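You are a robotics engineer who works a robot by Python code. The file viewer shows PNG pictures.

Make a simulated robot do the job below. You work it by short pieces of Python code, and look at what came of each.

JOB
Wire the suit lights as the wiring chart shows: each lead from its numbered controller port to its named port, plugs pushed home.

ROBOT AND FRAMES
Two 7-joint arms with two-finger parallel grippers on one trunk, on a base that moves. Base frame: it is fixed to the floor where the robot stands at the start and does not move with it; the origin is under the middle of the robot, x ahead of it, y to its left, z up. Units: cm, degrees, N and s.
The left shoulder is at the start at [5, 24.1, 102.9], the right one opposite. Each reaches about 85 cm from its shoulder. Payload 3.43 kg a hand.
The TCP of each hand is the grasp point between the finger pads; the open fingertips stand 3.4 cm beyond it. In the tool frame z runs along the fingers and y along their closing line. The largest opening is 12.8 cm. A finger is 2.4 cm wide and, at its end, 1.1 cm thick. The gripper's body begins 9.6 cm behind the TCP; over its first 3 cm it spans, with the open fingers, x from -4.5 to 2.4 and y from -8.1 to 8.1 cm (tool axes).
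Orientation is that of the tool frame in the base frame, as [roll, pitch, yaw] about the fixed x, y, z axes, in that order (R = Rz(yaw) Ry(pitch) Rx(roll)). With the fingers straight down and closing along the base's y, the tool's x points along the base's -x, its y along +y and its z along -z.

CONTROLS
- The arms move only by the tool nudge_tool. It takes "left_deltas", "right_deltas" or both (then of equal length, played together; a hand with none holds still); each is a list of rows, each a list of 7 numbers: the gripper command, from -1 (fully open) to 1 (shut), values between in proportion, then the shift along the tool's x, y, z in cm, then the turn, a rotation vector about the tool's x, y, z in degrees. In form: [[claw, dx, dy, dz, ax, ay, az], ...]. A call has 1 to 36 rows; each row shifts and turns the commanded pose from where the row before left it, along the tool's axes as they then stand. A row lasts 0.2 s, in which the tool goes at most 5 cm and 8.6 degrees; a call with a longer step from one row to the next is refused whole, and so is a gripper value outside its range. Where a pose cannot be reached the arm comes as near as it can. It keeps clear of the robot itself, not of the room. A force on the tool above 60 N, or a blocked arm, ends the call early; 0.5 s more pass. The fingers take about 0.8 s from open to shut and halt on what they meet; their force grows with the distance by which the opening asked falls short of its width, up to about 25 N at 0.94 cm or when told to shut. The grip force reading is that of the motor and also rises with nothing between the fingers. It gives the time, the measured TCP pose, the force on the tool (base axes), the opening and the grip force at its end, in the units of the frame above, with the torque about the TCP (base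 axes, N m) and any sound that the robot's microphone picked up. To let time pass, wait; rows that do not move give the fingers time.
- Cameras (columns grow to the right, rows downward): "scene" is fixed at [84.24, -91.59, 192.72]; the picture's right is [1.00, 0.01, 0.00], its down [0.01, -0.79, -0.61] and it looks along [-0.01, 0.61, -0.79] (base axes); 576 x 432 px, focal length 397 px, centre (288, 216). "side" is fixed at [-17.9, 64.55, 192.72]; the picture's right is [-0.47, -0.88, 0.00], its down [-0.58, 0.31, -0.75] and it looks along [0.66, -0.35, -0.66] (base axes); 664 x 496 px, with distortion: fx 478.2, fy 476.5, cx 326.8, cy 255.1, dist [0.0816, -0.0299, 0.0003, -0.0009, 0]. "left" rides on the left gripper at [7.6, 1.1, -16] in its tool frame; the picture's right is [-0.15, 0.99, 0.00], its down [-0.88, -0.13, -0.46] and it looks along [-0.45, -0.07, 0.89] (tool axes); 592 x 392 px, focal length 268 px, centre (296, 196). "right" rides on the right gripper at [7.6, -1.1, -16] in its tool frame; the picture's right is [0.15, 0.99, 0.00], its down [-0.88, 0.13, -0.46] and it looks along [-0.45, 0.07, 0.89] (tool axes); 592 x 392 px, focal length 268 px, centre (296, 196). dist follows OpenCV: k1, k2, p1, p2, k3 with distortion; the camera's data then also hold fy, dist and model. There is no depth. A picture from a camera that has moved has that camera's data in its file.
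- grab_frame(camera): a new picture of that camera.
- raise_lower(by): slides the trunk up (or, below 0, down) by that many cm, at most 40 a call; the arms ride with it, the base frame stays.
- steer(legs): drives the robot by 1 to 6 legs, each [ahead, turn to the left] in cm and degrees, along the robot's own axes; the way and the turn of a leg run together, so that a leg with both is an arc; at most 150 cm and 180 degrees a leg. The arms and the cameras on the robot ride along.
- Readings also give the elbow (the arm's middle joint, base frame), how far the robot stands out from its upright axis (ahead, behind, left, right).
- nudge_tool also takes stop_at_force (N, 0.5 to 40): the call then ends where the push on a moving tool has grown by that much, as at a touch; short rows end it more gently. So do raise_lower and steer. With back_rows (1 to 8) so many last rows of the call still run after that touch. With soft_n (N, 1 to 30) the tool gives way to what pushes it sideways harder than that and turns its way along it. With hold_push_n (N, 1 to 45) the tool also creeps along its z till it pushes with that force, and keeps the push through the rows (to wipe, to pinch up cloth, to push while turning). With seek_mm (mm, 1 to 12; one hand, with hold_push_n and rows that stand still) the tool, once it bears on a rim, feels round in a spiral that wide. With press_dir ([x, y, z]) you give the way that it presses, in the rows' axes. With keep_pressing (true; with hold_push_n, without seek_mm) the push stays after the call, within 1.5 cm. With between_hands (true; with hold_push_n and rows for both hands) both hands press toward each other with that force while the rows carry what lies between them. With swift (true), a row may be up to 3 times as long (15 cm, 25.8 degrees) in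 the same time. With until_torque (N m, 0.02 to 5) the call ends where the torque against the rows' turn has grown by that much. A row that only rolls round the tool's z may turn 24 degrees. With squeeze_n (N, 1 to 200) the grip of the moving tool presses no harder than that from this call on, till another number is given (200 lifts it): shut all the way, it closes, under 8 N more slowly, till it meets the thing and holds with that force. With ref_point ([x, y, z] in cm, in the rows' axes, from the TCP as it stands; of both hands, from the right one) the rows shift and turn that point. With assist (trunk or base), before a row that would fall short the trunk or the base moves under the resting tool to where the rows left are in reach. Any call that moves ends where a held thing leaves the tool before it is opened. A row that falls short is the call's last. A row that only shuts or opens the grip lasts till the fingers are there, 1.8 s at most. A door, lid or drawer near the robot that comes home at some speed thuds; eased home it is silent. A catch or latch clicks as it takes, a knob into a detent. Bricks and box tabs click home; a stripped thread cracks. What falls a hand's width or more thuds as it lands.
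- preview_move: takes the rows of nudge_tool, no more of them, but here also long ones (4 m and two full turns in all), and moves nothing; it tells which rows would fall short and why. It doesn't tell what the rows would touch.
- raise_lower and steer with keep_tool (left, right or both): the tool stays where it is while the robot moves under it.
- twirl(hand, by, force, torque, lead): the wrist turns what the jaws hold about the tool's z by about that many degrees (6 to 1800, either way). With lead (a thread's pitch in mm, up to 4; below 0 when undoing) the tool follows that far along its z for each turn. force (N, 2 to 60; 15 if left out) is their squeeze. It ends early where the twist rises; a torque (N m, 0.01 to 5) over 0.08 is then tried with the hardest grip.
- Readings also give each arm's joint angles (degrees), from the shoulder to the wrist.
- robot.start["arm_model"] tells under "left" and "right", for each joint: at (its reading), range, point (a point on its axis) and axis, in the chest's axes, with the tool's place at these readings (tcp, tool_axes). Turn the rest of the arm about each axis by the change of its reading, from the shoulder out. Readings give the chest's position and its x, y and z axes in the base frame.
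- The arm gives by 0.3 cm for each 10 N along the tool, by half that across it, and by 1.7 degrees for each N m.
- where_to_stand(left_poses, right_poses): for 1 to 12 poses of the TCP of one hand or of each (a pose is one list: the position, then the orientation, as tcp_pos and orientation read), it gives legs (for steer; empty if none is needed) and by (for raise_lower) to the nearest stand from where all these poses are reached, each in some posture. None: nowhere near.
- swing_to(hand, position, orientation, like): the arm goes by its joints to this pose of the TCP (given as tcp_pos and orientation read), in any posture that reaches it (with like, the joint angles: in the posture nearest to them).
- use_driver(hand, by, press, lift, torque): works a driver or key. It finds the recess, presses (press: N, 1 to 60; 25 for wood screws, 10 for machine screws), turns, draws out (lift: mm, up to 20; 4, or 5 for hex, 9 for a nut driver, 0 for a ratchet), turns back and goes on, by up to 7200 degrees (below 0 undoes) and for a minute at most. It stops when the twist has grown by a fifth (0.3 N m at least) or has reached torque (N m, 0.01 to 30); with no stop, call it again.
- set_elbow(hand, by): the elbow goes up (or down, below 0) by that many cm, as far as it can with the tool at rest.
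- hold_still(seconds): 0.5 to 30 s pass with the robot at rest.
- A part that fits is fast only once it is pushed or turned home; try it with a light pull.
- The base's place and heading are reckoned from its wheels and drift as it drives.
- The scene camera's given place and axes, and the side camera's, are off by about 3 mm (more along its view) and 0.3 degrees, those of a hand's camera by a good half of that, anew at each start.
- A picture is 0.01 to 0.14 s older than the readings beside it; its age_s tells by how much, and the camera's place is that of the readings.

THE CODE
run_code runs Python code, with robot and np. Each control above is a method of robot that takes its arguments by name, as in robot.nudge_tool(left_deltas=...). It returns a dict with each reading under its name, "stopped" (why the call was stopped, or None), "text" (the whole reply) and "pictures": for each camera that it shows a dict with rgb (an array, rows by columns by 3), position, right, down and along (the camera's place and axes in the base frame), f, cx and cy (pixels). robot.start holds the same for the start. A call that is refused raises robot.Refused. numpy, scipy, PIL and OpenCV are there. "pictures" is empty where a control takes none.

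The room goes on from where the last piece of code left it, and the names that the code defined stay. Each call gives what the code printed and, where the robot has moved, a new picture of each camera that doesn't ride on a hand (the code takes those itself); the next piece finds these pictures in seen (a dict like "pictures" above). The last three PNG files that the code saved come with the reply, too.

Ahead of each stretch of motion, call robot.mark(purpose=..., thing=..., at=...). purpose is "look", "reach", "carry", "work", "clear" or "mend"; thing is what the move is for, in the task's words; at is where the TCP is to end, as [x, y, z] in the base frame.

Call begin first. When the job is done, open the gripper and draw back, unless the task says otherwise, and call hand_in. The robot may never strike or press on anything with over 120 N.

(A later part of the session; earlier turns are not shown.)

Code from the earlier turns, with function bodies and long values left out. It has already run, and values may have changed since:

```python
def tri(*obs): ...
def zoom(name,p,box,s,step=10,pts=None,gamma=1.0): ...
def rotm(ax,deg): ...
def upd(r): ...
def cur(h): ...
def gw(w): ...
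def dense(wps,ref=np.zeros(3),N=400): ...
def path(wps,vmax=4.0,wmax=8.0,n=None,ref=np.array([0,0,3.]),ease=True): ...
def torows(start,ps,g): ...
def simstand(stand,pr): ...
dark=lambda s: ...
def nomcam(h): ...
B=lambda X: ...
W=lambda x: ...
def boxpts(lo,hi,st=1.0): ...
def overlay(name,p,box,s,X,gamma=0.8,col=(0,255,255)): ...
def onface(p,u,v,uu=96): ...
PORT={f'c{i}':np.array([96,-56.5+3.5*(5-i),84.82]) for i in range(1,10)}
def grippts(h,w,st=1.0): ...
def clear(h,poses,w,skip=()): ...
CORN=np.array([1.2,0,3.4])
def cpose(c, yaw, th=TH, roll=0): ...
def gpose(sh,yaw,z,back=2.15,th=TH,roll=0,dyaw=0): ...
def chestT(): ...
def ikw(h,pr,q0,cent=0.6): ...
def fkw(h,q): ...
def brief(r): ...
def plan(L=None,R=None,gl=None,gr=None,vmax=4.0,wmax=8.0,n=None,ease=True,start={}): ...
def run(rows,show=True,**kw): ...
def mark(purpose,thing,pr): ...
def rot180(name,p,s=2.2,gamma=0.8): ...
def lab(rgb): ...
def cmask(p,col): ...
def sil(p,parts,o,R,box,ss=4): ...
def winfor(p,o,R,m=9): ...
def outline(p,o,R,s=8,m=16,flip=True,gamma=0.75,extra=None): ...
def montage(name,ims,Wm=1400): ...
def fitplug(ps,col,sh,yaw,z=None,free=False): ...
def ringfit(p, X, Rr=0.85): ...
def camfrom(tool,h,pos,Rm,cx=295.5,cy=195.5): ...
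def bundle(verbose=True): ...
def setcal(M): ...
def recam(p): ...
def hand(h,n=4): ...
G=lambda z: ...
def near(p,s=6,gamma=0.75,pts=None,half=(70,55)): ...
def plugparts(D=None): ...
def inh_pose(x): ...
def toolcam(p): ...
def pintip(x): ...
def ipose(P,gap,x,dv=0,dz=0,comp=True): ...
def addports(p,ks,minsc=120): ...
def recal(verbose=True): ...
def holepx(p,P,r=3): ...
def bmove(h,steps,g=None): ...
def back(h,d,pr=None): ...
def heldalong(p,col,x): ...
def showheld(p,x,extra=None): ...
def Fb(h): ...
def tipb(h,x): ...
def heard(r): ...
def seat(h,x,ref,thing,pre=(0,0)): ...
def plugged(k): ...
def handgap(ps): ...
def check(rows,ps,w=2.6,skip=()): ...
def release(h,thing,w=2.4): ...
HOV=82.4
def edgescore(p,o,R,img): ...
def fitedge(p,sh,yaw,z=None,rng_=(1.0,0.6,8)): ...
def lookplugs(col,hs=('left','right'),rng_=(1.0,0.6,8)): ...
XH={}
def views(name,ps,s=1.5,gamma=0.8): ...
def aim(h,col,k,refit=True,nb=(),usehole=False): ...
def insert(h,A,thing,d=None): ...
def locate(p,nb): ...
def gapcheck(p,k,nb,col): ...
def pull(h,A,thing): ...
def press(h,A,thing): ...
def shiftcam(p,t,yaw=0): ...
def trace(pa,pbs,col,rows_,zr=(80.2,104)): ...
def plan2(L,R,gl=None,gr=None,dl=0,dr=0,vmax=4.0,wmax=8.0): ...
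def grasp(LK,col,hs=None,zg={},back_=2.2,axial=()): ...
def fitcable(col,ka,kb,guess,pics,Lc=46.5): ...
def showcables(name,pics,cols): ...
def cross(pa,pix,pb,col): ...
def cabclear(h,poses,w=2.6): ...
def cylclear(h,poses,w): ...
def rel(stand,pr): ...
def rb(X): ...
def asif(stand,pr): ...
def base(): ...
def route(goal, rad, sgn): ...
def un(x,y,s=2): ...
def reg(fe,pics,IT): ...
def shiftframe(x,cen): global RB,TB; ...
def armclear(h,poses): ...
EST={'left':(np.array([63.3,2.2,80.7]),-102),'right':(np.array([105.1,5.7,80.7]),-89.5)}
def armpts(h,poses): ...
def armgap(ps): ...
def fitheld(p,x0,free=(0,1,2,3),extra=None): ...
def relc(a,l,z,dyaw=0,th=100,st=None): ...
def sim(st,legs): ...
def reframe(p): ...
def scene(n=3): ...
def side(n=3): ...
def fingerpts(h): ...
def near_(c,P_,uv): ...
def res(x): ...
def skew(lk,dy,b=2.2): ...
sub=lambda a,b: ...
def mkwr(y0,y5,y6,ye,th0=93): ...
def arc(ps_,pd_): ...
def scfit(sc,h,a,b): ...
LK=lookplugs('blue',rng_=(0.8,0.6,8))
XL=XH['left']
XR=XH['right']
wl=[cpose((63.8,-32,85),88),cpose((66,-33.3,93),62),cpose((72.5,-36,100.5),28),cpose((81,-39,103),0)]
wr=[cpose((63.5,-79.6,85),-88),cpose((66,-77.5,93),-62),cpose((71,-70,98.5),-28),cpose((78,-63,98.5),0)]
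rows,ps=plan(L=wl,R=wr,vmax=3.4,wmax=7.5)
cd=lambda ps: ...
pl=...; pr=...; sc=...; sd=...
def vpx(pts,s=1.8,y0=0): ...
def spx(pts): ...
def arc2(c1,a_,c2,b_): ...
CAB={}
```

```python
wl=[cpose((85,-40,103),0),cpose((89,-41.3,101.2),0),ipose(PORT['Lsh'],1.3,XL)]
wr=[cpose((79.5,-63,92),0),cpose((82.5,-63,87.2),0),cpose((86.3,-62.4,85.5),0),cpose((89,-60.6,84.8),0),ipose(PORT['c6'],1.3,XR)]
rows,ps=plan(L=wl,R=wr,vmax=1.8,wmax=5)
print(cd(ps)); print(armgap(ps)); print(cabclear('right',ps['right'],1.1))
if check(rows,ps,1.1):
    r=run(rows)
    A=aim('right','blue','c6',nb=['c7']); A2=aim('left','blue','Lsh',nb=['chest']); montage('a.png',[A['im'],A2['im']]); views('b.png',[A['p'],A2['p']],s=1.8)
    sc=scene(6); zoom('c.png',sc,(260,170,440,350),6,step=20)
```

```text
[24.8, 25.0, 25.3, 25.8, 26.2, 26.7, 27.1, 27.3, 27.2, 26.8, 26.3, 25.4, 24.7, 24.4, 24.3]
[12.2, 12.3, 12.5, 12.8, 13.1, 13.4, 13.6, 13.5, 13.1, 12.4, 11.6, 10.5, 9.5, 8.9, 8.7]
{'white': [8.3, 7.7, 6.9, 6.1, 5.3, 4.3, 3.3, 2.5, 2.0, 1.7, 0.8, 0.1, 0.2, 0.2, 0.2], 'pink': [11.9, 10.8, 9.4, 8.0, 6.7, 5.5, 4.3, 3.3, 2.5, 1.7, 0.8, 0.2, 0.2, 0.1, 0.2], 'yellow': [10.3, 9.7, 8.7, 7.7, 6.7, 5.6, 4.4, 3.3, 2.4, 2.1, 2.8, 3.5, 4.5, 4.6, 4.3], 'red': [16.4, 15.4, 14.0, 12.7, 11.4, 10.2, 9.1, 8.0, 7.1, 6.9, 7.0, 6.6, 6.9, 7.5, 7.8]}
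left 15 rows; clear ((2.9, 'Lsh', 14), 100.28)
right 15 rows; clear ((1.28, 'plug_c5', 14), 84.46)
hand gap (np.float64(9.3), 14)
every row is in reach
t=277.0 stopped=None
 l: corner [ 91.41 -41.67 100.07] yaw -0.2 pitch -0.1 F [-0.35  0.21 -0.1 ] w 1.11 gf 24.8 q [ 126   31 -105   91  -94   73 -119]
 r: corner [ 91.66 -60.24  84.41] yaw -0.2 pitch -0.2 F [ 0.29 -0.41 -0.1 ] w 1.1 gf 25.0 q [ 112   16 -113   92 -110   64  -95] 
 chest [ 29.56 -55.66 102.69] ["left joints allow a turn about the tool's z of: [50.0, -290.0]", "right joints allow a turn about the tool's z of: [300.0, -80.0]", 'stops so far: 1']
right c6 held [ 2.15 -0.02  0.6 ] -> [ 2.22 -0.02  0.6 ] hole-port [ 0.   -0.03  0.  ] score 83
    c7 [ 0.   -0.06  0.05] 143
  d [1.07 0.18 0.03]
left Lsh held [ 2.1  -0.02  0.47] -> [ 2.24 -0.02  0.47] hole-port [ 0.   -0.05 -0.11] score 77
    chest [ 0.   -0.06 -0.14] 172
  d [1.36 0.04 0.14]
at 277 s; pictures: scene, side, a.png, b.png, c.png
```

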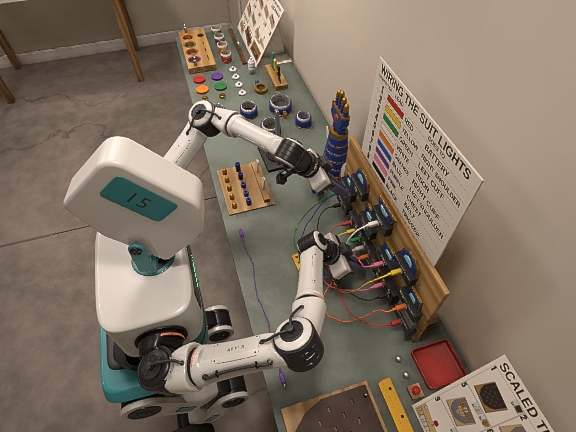

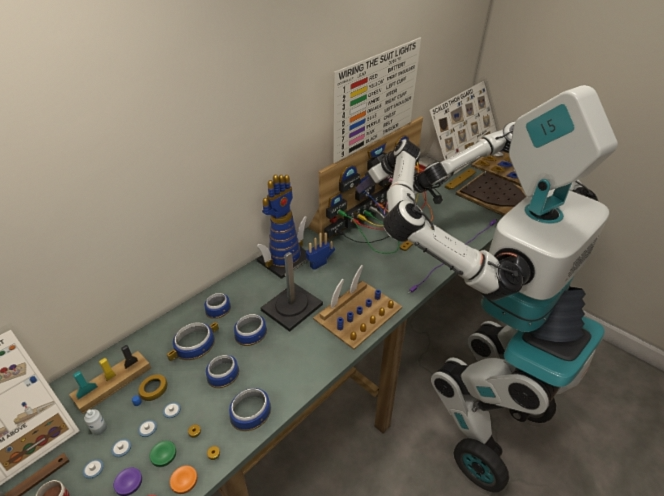

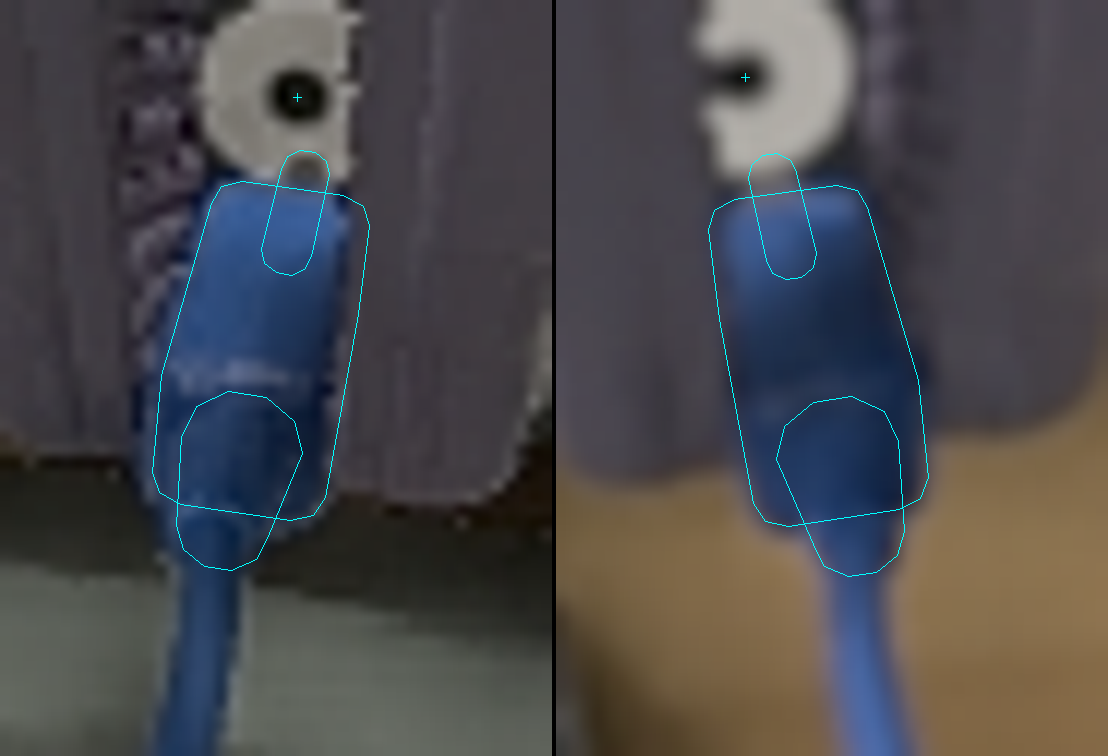

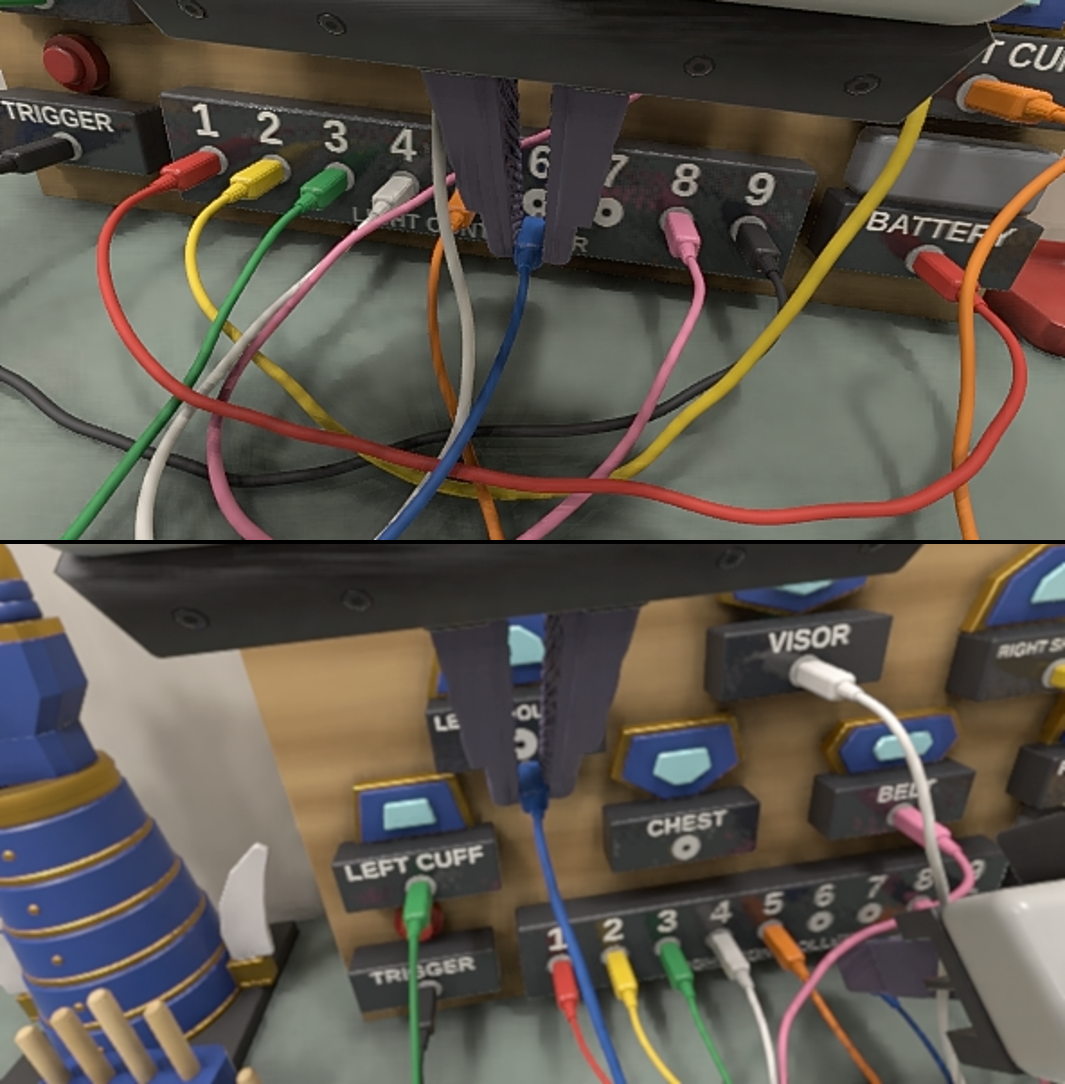

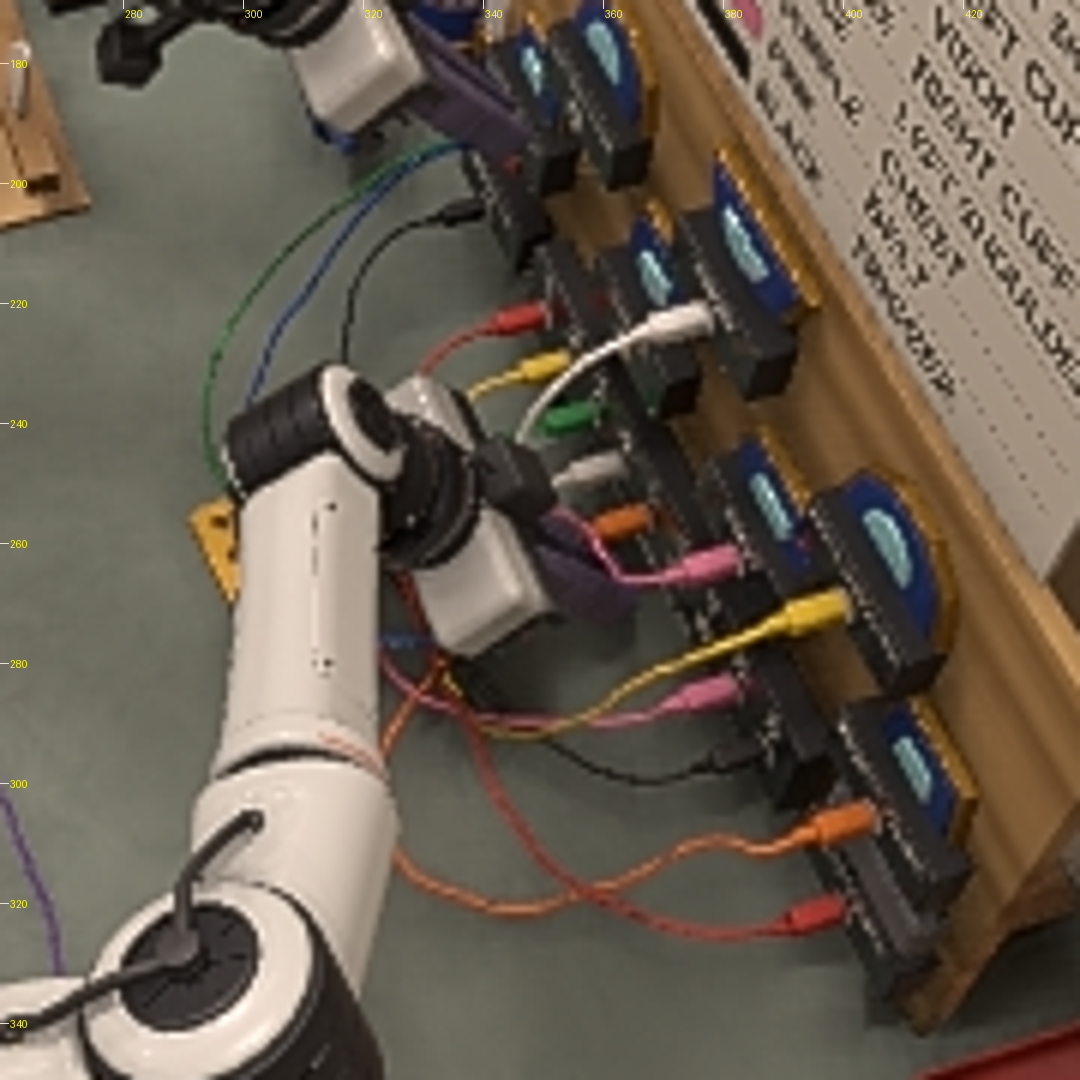

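```python
ok=insert('right',A,'blue lead, controller port 6',d=A['d']+[0,-0.03,0]); print(ok)
pr=hand('right',6)
if ok: plugged('c6')
A2=aim('left','blue','Lsh',nb=['chest']); montage('a.png',[showheld(pr,A['x']),A2['im']]); views('b.png',[pr,A2['p']],s=1.8)
```

```text
fed [0.35 0.09 0.09] [-4.07 -0.62  0.7 ] None []
pressed [1.35 0.09 0.07] [-15.28  -3.01   2.  ] None ['heard: snap'] 1.1
pulled [ 1.35  0.04 -0.  ] [ 3.99  1.38 -2.  ] []
True
left Lsh held [ 2.1  -0.02  0.47] -> [ 2.25 -0.02  0.47] hole-port [ 0.   -0.01 -0.03] score 72
    chest [ 0.    0.   -0.08] 165
  d [1.32 0.05 0.1 ]
at 282 s; pictures: scene, side, a.png, b.png
```

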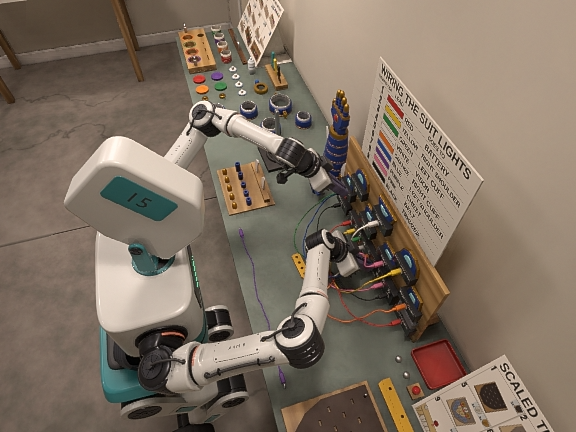

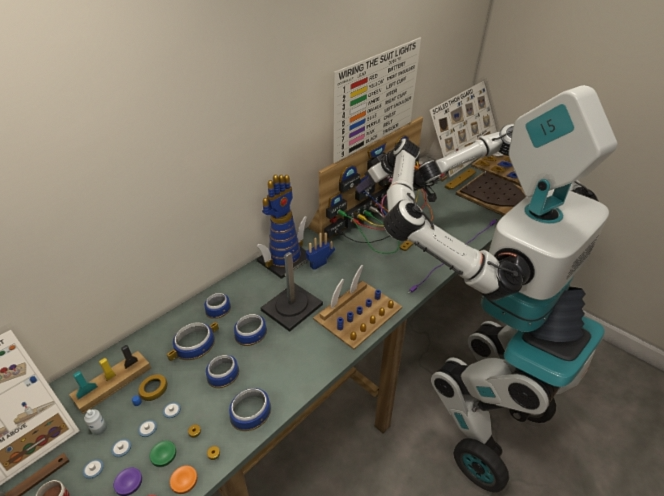

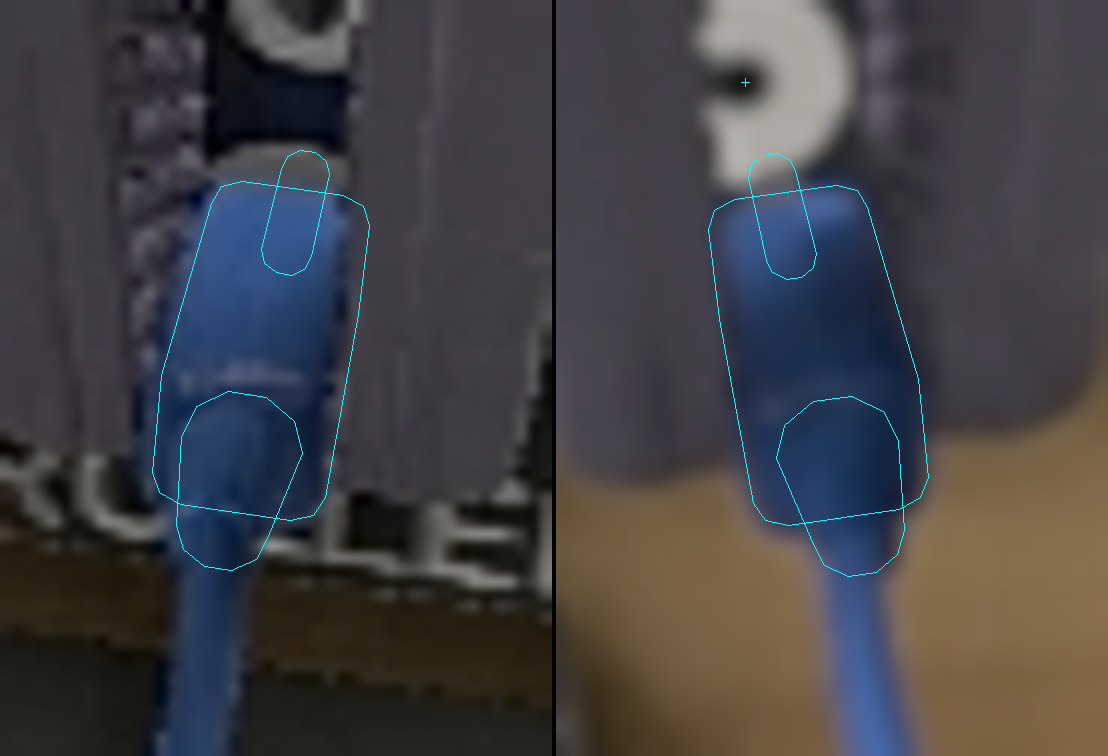

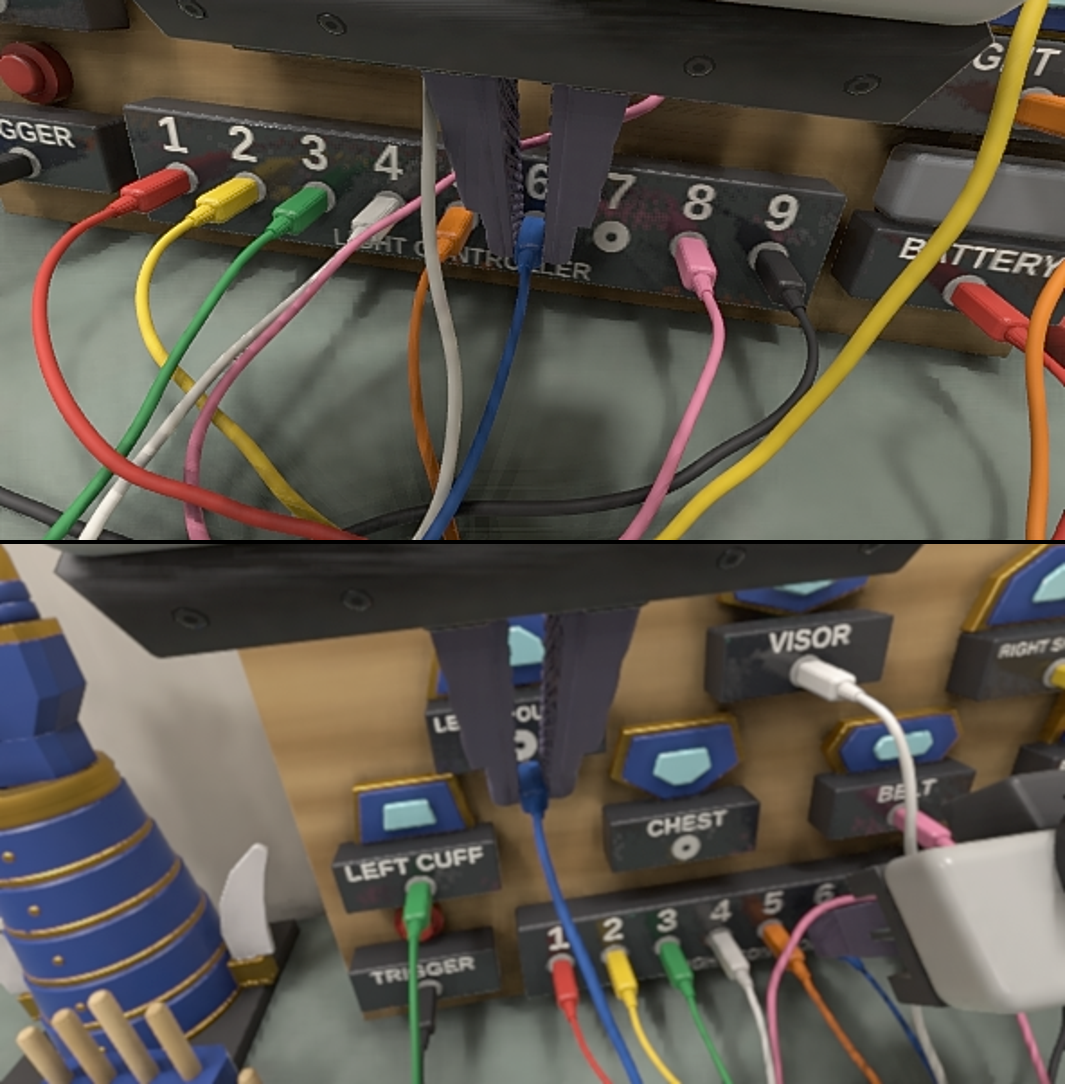

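```python
release('right','blue lead, controller port 6',w=2.1)
A2=aim('left','blue','Lsh',nb=['chest'])
ok=insert('left',A2,'blue lead, LEFT SHOULDER'); print(ok)
pl=hand('left',6); montage('a.png',[A2['im'],showheld(pl,A2['x'])])
if ok: plugged('Lsh'); release('left','blue lead, LEFT SHOULDER',w=2.4)
```

```text
left Lsh held [ 2.1  -0.02  0.47] -> [ 2.23 -0.02  0.47] hole-port [ 0.   -0.01 -0.05] score 68
    chest [ 0.    0.   -0.09] 166
  d [1.36 0.1  0.09]
fed [0.58 0.13 0.13] [-2.28  1.44  2.  ] None []
pressed [ 1.24 -0.05  0.18] [-14.52   1.47   2.2 ] None ['heard: snap'] 1.11
pulled [ 1.29 -0.05  0.08] [ 2.09 -0.34  2.7 ] []
True
at 288 s; pictures: scene, side, a.png
```

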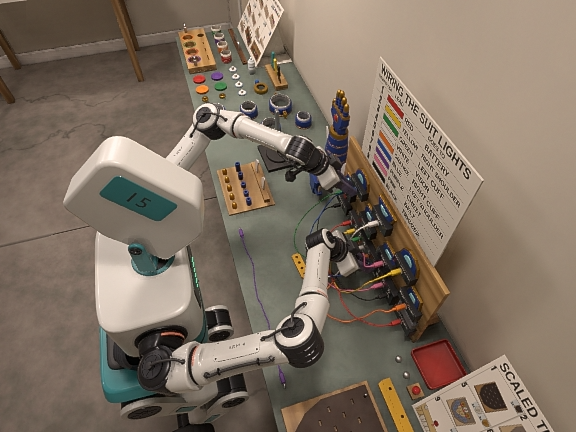

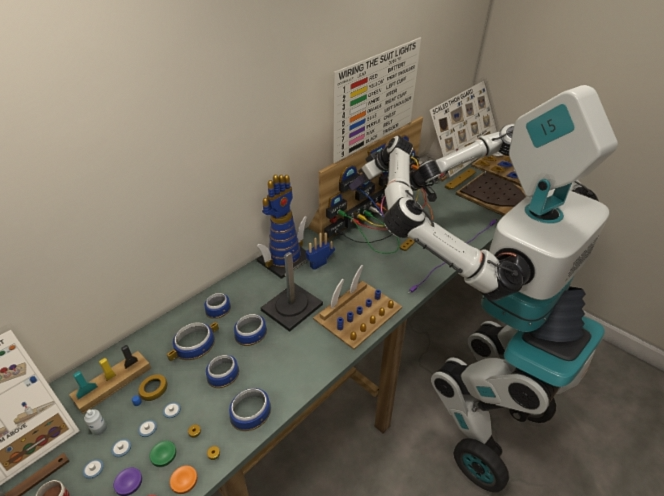

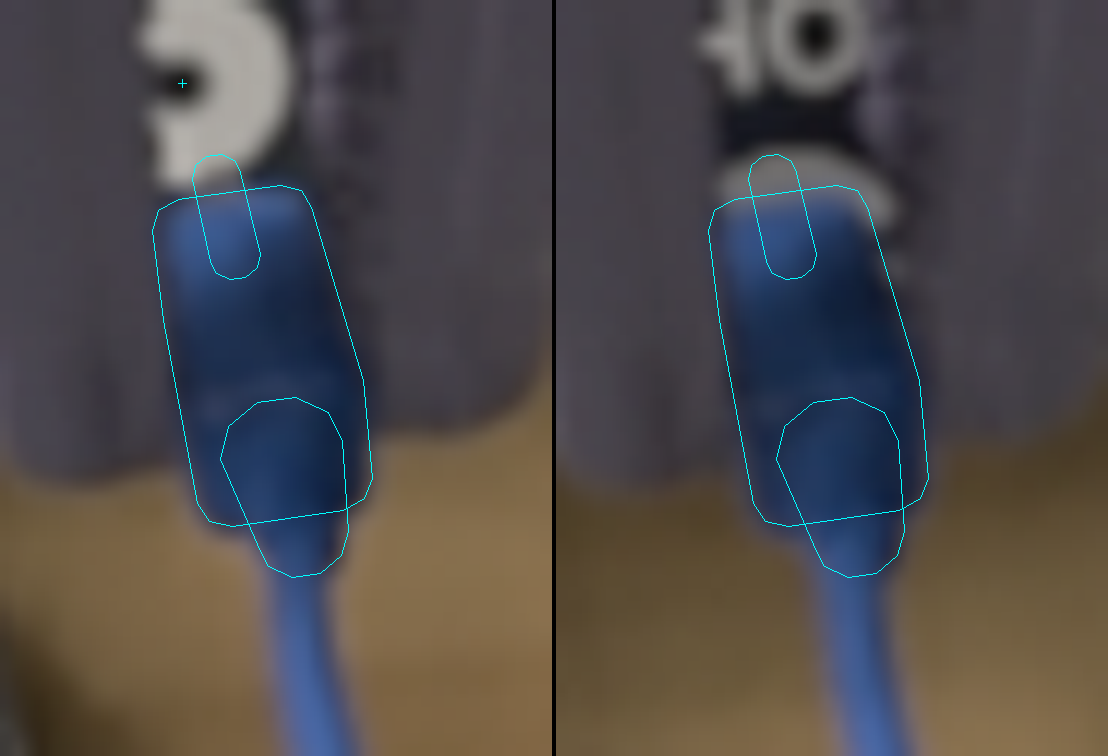

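```python
EST['left']=(np.array([60.3,-31.35,80.66]),89.5); EST['right']=(np.array([59.95,-84.25,80.68]),-90.5)
hL=gpose(*EST['left'],HOV,back=2.15); hR=gpose(*EST['right'],HOV,back=2.15)
wl=[back('left',4),cpose((85,-39.5,103.5),3),cpose((75,-35.5,98),30),cpose((63.5,-33.3,88.5),76),hL]
wr=[back('right',5),cpose((86.5,-61.5,91),0),cpose((80,-65.5,94),-6),cpose((70.5,-77,93),-38),cpose((62,-82,87),-80),hR]
rows,ps=plan(L=wl,R=wr,gl=gw(2.4),gr=gw(2.4),vmax=3.4,wmax=8)
for r_ in rows['right_deltas'][:5]: r_[0]=gw(2.1)
print(armgap(ps)); print(cabclear('right',ps['right'],2.1)['yellow'])
if check(rows,ps,2.1,skip=('plug_c6','plug_Lsh')) and handgap(ps)[0]>2.7:
    mark('reach','purple lead, plugs',hR); r=run(rows)
    LK=lookplugs('purple',rng_=(0.8,0.6,8))
    sc=scene(6); sd=side(6); zoom('c.png',sc,(270,170,440,350),6,step=20)
```

```text
[8.8, 8.9, 8.7, 10.0, 10.7, 11.4, 12.0, 11.5, 11.2, 10.7, 9.7, 8.4, 7.4, 6.5, 5.9, 5.5, 5.1, 4.8, 4.7]
[4.1, 5.6, 5.6, 4.9, 4.7, 5.3, 7.1, 8.4, 10.0, 12.4, 15.1, 17.4, 19.5, 20.6, 20.7, 20.4, 20.1, 19.8, 19.7]
left 19 rows; clear ((0.94, 'Lsh', 0), 82.4)
right 19 rows; clear ((0.79, 'plug_c5', 0), 82.4)
hand gap (np.float64(5.4), 16)
every row is in reach
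t=292.6 stopped=None
 l: corner [ 60.25 -33.42  82.5 ] yaw 89.4 pitch 0.2 F [ 0.01 -0.63  0.3 ] w 2.4 gf 0.2 q [ 129   15 -124  126  -66   94    1]
 r: corner [ 59.96 -82.08  82.21] yaw -90.6 pitch -0.1 F [-0.64 -1.06 -0.5 ] w 2.4 gf 0.1 q [ 129   24 -126  130  -71   96    0] 
 chest [ 29.54 -55.69 102.72] ["left joints allow a turn about the tool's z of: [180.0, -190.0]", "right joints allow a turn about the tool's z of: [180.0, -170.0]", 'stops so far: 1']
left prior (array([ 60.3 , -31.35,  80.66]), 89.5) fit [ 60.3  -31.29  80.66] 89.8 score 9.7 edge 0.06
right prior (array([ 59.95, -84.25,  80.68]), -90.5) fit [ 60.06 -84.3   80.68] -88.0 score 6.0 edge 0.05
at 293 s; pictures: scene, side, a.png, c.png
```

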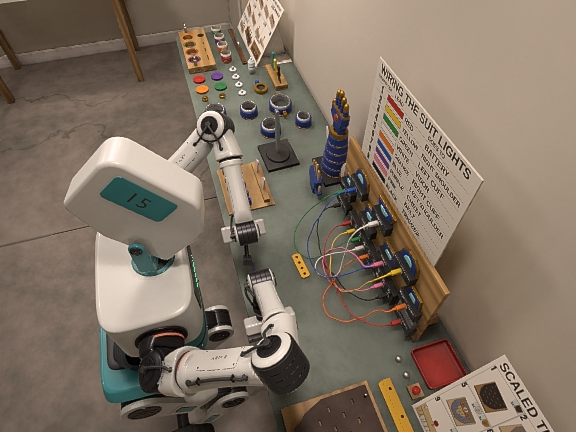

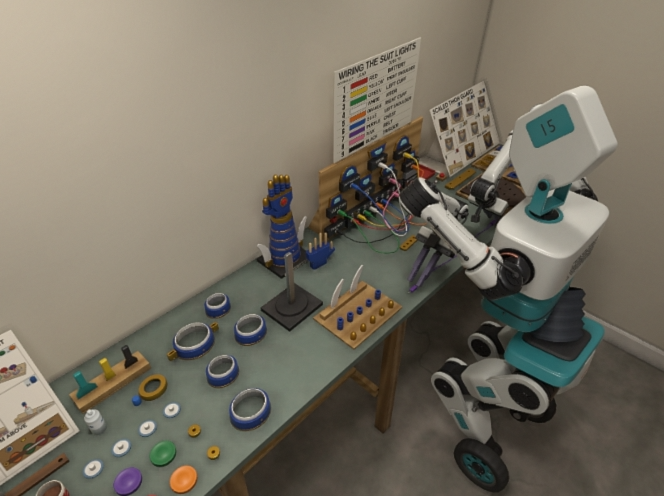

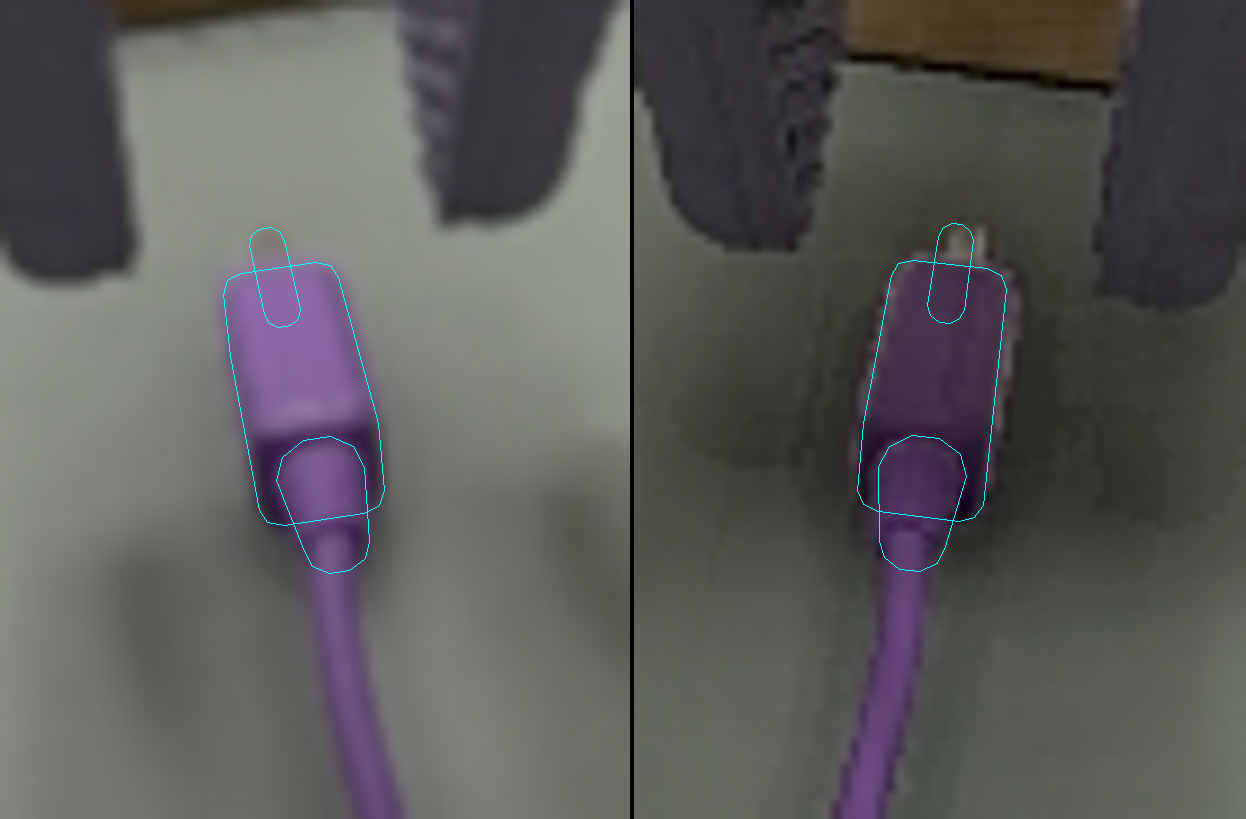

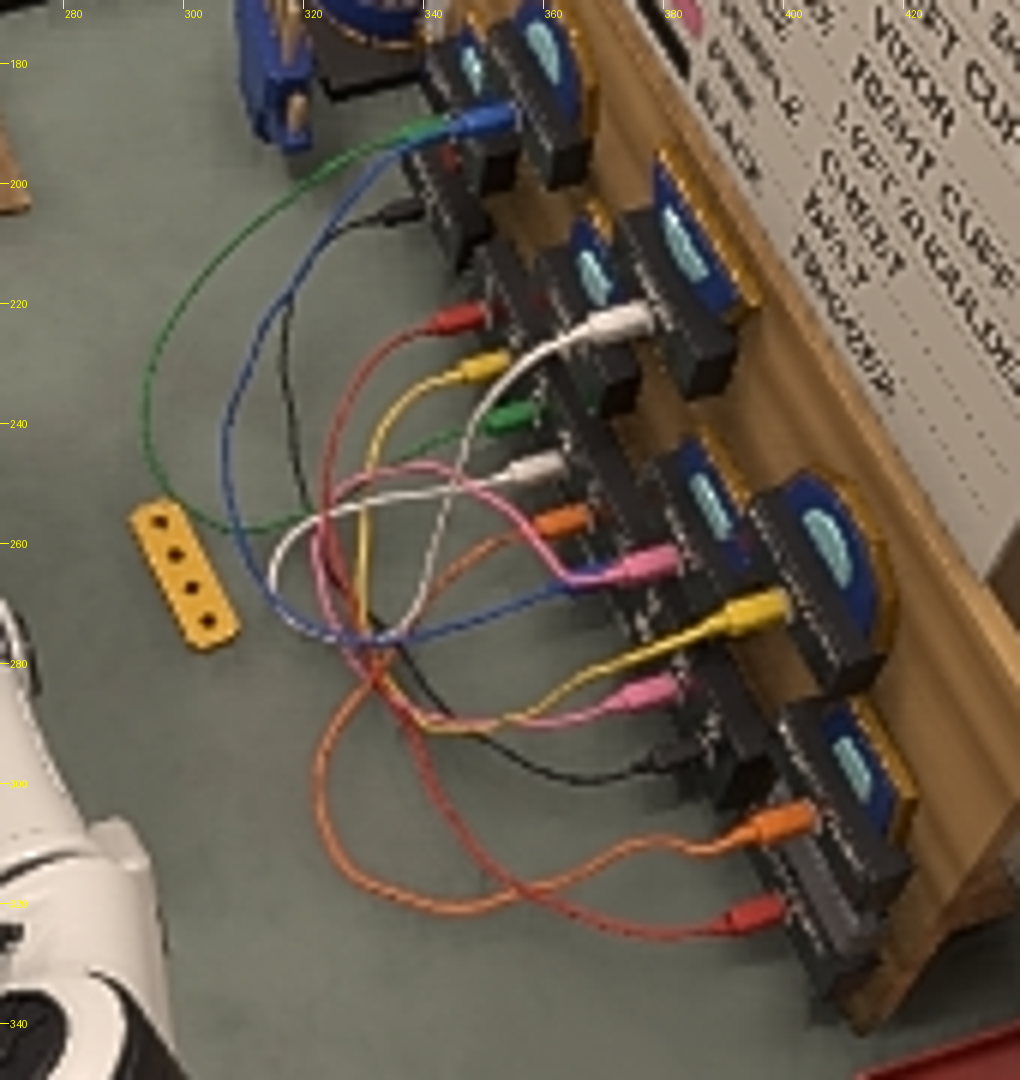

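```python
LK['right']=(np.array([59.98,-84.3,80.68]),-90.2,LK['right'][2])
print(grasp(LK,'purple',back_=2.15))
```

```text
t=294.9 stopped=None
 l: corner [ 60.36 -33.45  80.24] yaw 89.9 pitch 0.1 F [0.02 0.41 2.  ] w 1.06 gf 24.8 q [ 126   13 -125  125  -68   92    3]
 r: corner [ 59.96 -82.09  80.1 ] yaw -90.2 pitch 0.2 F [ 0.04 -0.54  0.  ] w 1.09 gf 25.0 q [ 126   22 -127  130  -74   94    2] 
 chest [ 29.53 -55.7  102.72] ["left joints allow a turn about the tool's z of: [180.0, -190.0]", "right joints allow a turn about the tool's z of: [180.0, -170.0]", 'stops so far: 1']
left [ 2.2  -0.02  0.54  0.    0.    0.  ] misfit 0.09
right [ 2.14 -0.02  0.56  0.    0.    0.  ] misfit -0.02
True
at 295 s; pictures: scene, side, a.png
```

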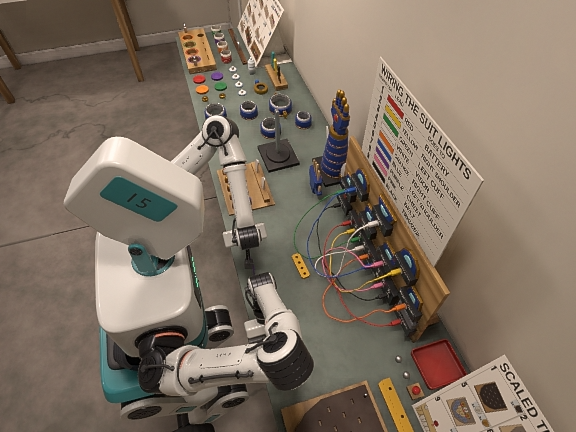

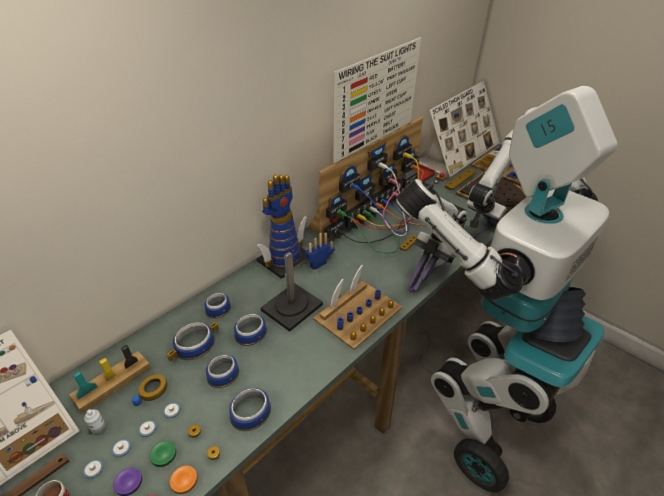

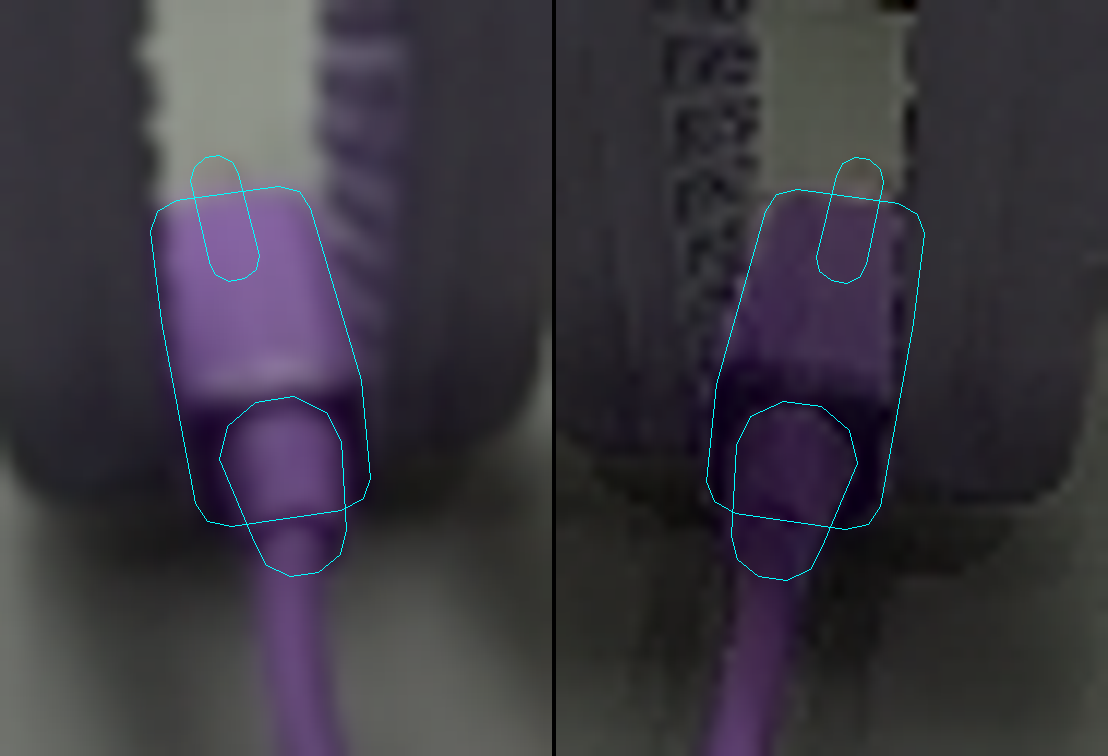

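```python
XL=XH['left']; XR=XH['right']
wl=[cpose((60.6,-33.8,85),88),cpose((63.5,-34.8,93.5),62),cpose((70.5,-39,101.5),28),cpose((79.5,-45.5,104),0)]
wr=[cpose((60.2,-81.8,85),-88),cpose((63.5,-79.8,93),-62),cpose((70,-72.5,99),-28),cpose((78,-64,99.5),0)]
rows,ps=plan(L=wl,R=wr,vmax=3.4,wmax=7.5)
print(cd(ps)); print(armgap(ps))
if check(rows,ps,1.1) and max(cd(ps))<48.65 and handgap(ps)[0]>2.7:
    mark('carry','purple lead, to controller port 7 and CHEST',wr[-1]); r=run(rows)
    pl=hand('left',6); pr=hand('right',6); montage('a.png',[showheld(pl,XL),showheld(pr,XR)]); views('b.png',[pl,pr],s=1.8)
    sc=scene(6); sd=side(6); zoom('c.png',sc,(260,170,440,350),6,step=20)
```

```text
[48.5, 48.2, 47.5, 46.8, 45.9, 44.7, 43.0, 40.6, 37.8, 34.8, 31.7, 28.2, 24.2, 20.8, 19.1]
[4.6, 4.3, 4.0, 4.0, 4.1, 4.6, 5.1, 5.6, 6.2, 7.0, 7.7, 8.1, 8.2, 7.1, 6.5]
left 15 rows; clear ((8.61, 'tray', 0), 81.56)
right 15 rows; clear ((6.11, 'leather', 0), 81.43)
hand gap (np.float64(3.6), 4)
every row is in reach
t=298.4 stopped=None
 l: corner [ 79.58 -45.41 103.95] yaw -0.1 pitch 0.0 F [0.13 0.07 0.1 ] w 1.06 gf 25.3 q [ 135   32  -98  109  -87   83 -104]
 r: corner [ 78.11 -63.91  99.59] yaw -0.1 pitch -0.1 F [ 0.57 -0.18 -0.1 ] w 1.09 gf 25.6 q [ 134   29 -101  114  -90   80  -95] 
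 chest [ 29.45 -55.71 102.73] ["left joints allow a turn about the tool's z of: [60.0, -290.0]", "right joints allow a turn about the tool's z of: [260.0, -70.0]", 'stops so far: 1']
at 299 s; pictures: scene, side, a.png, b.png, c.png
```

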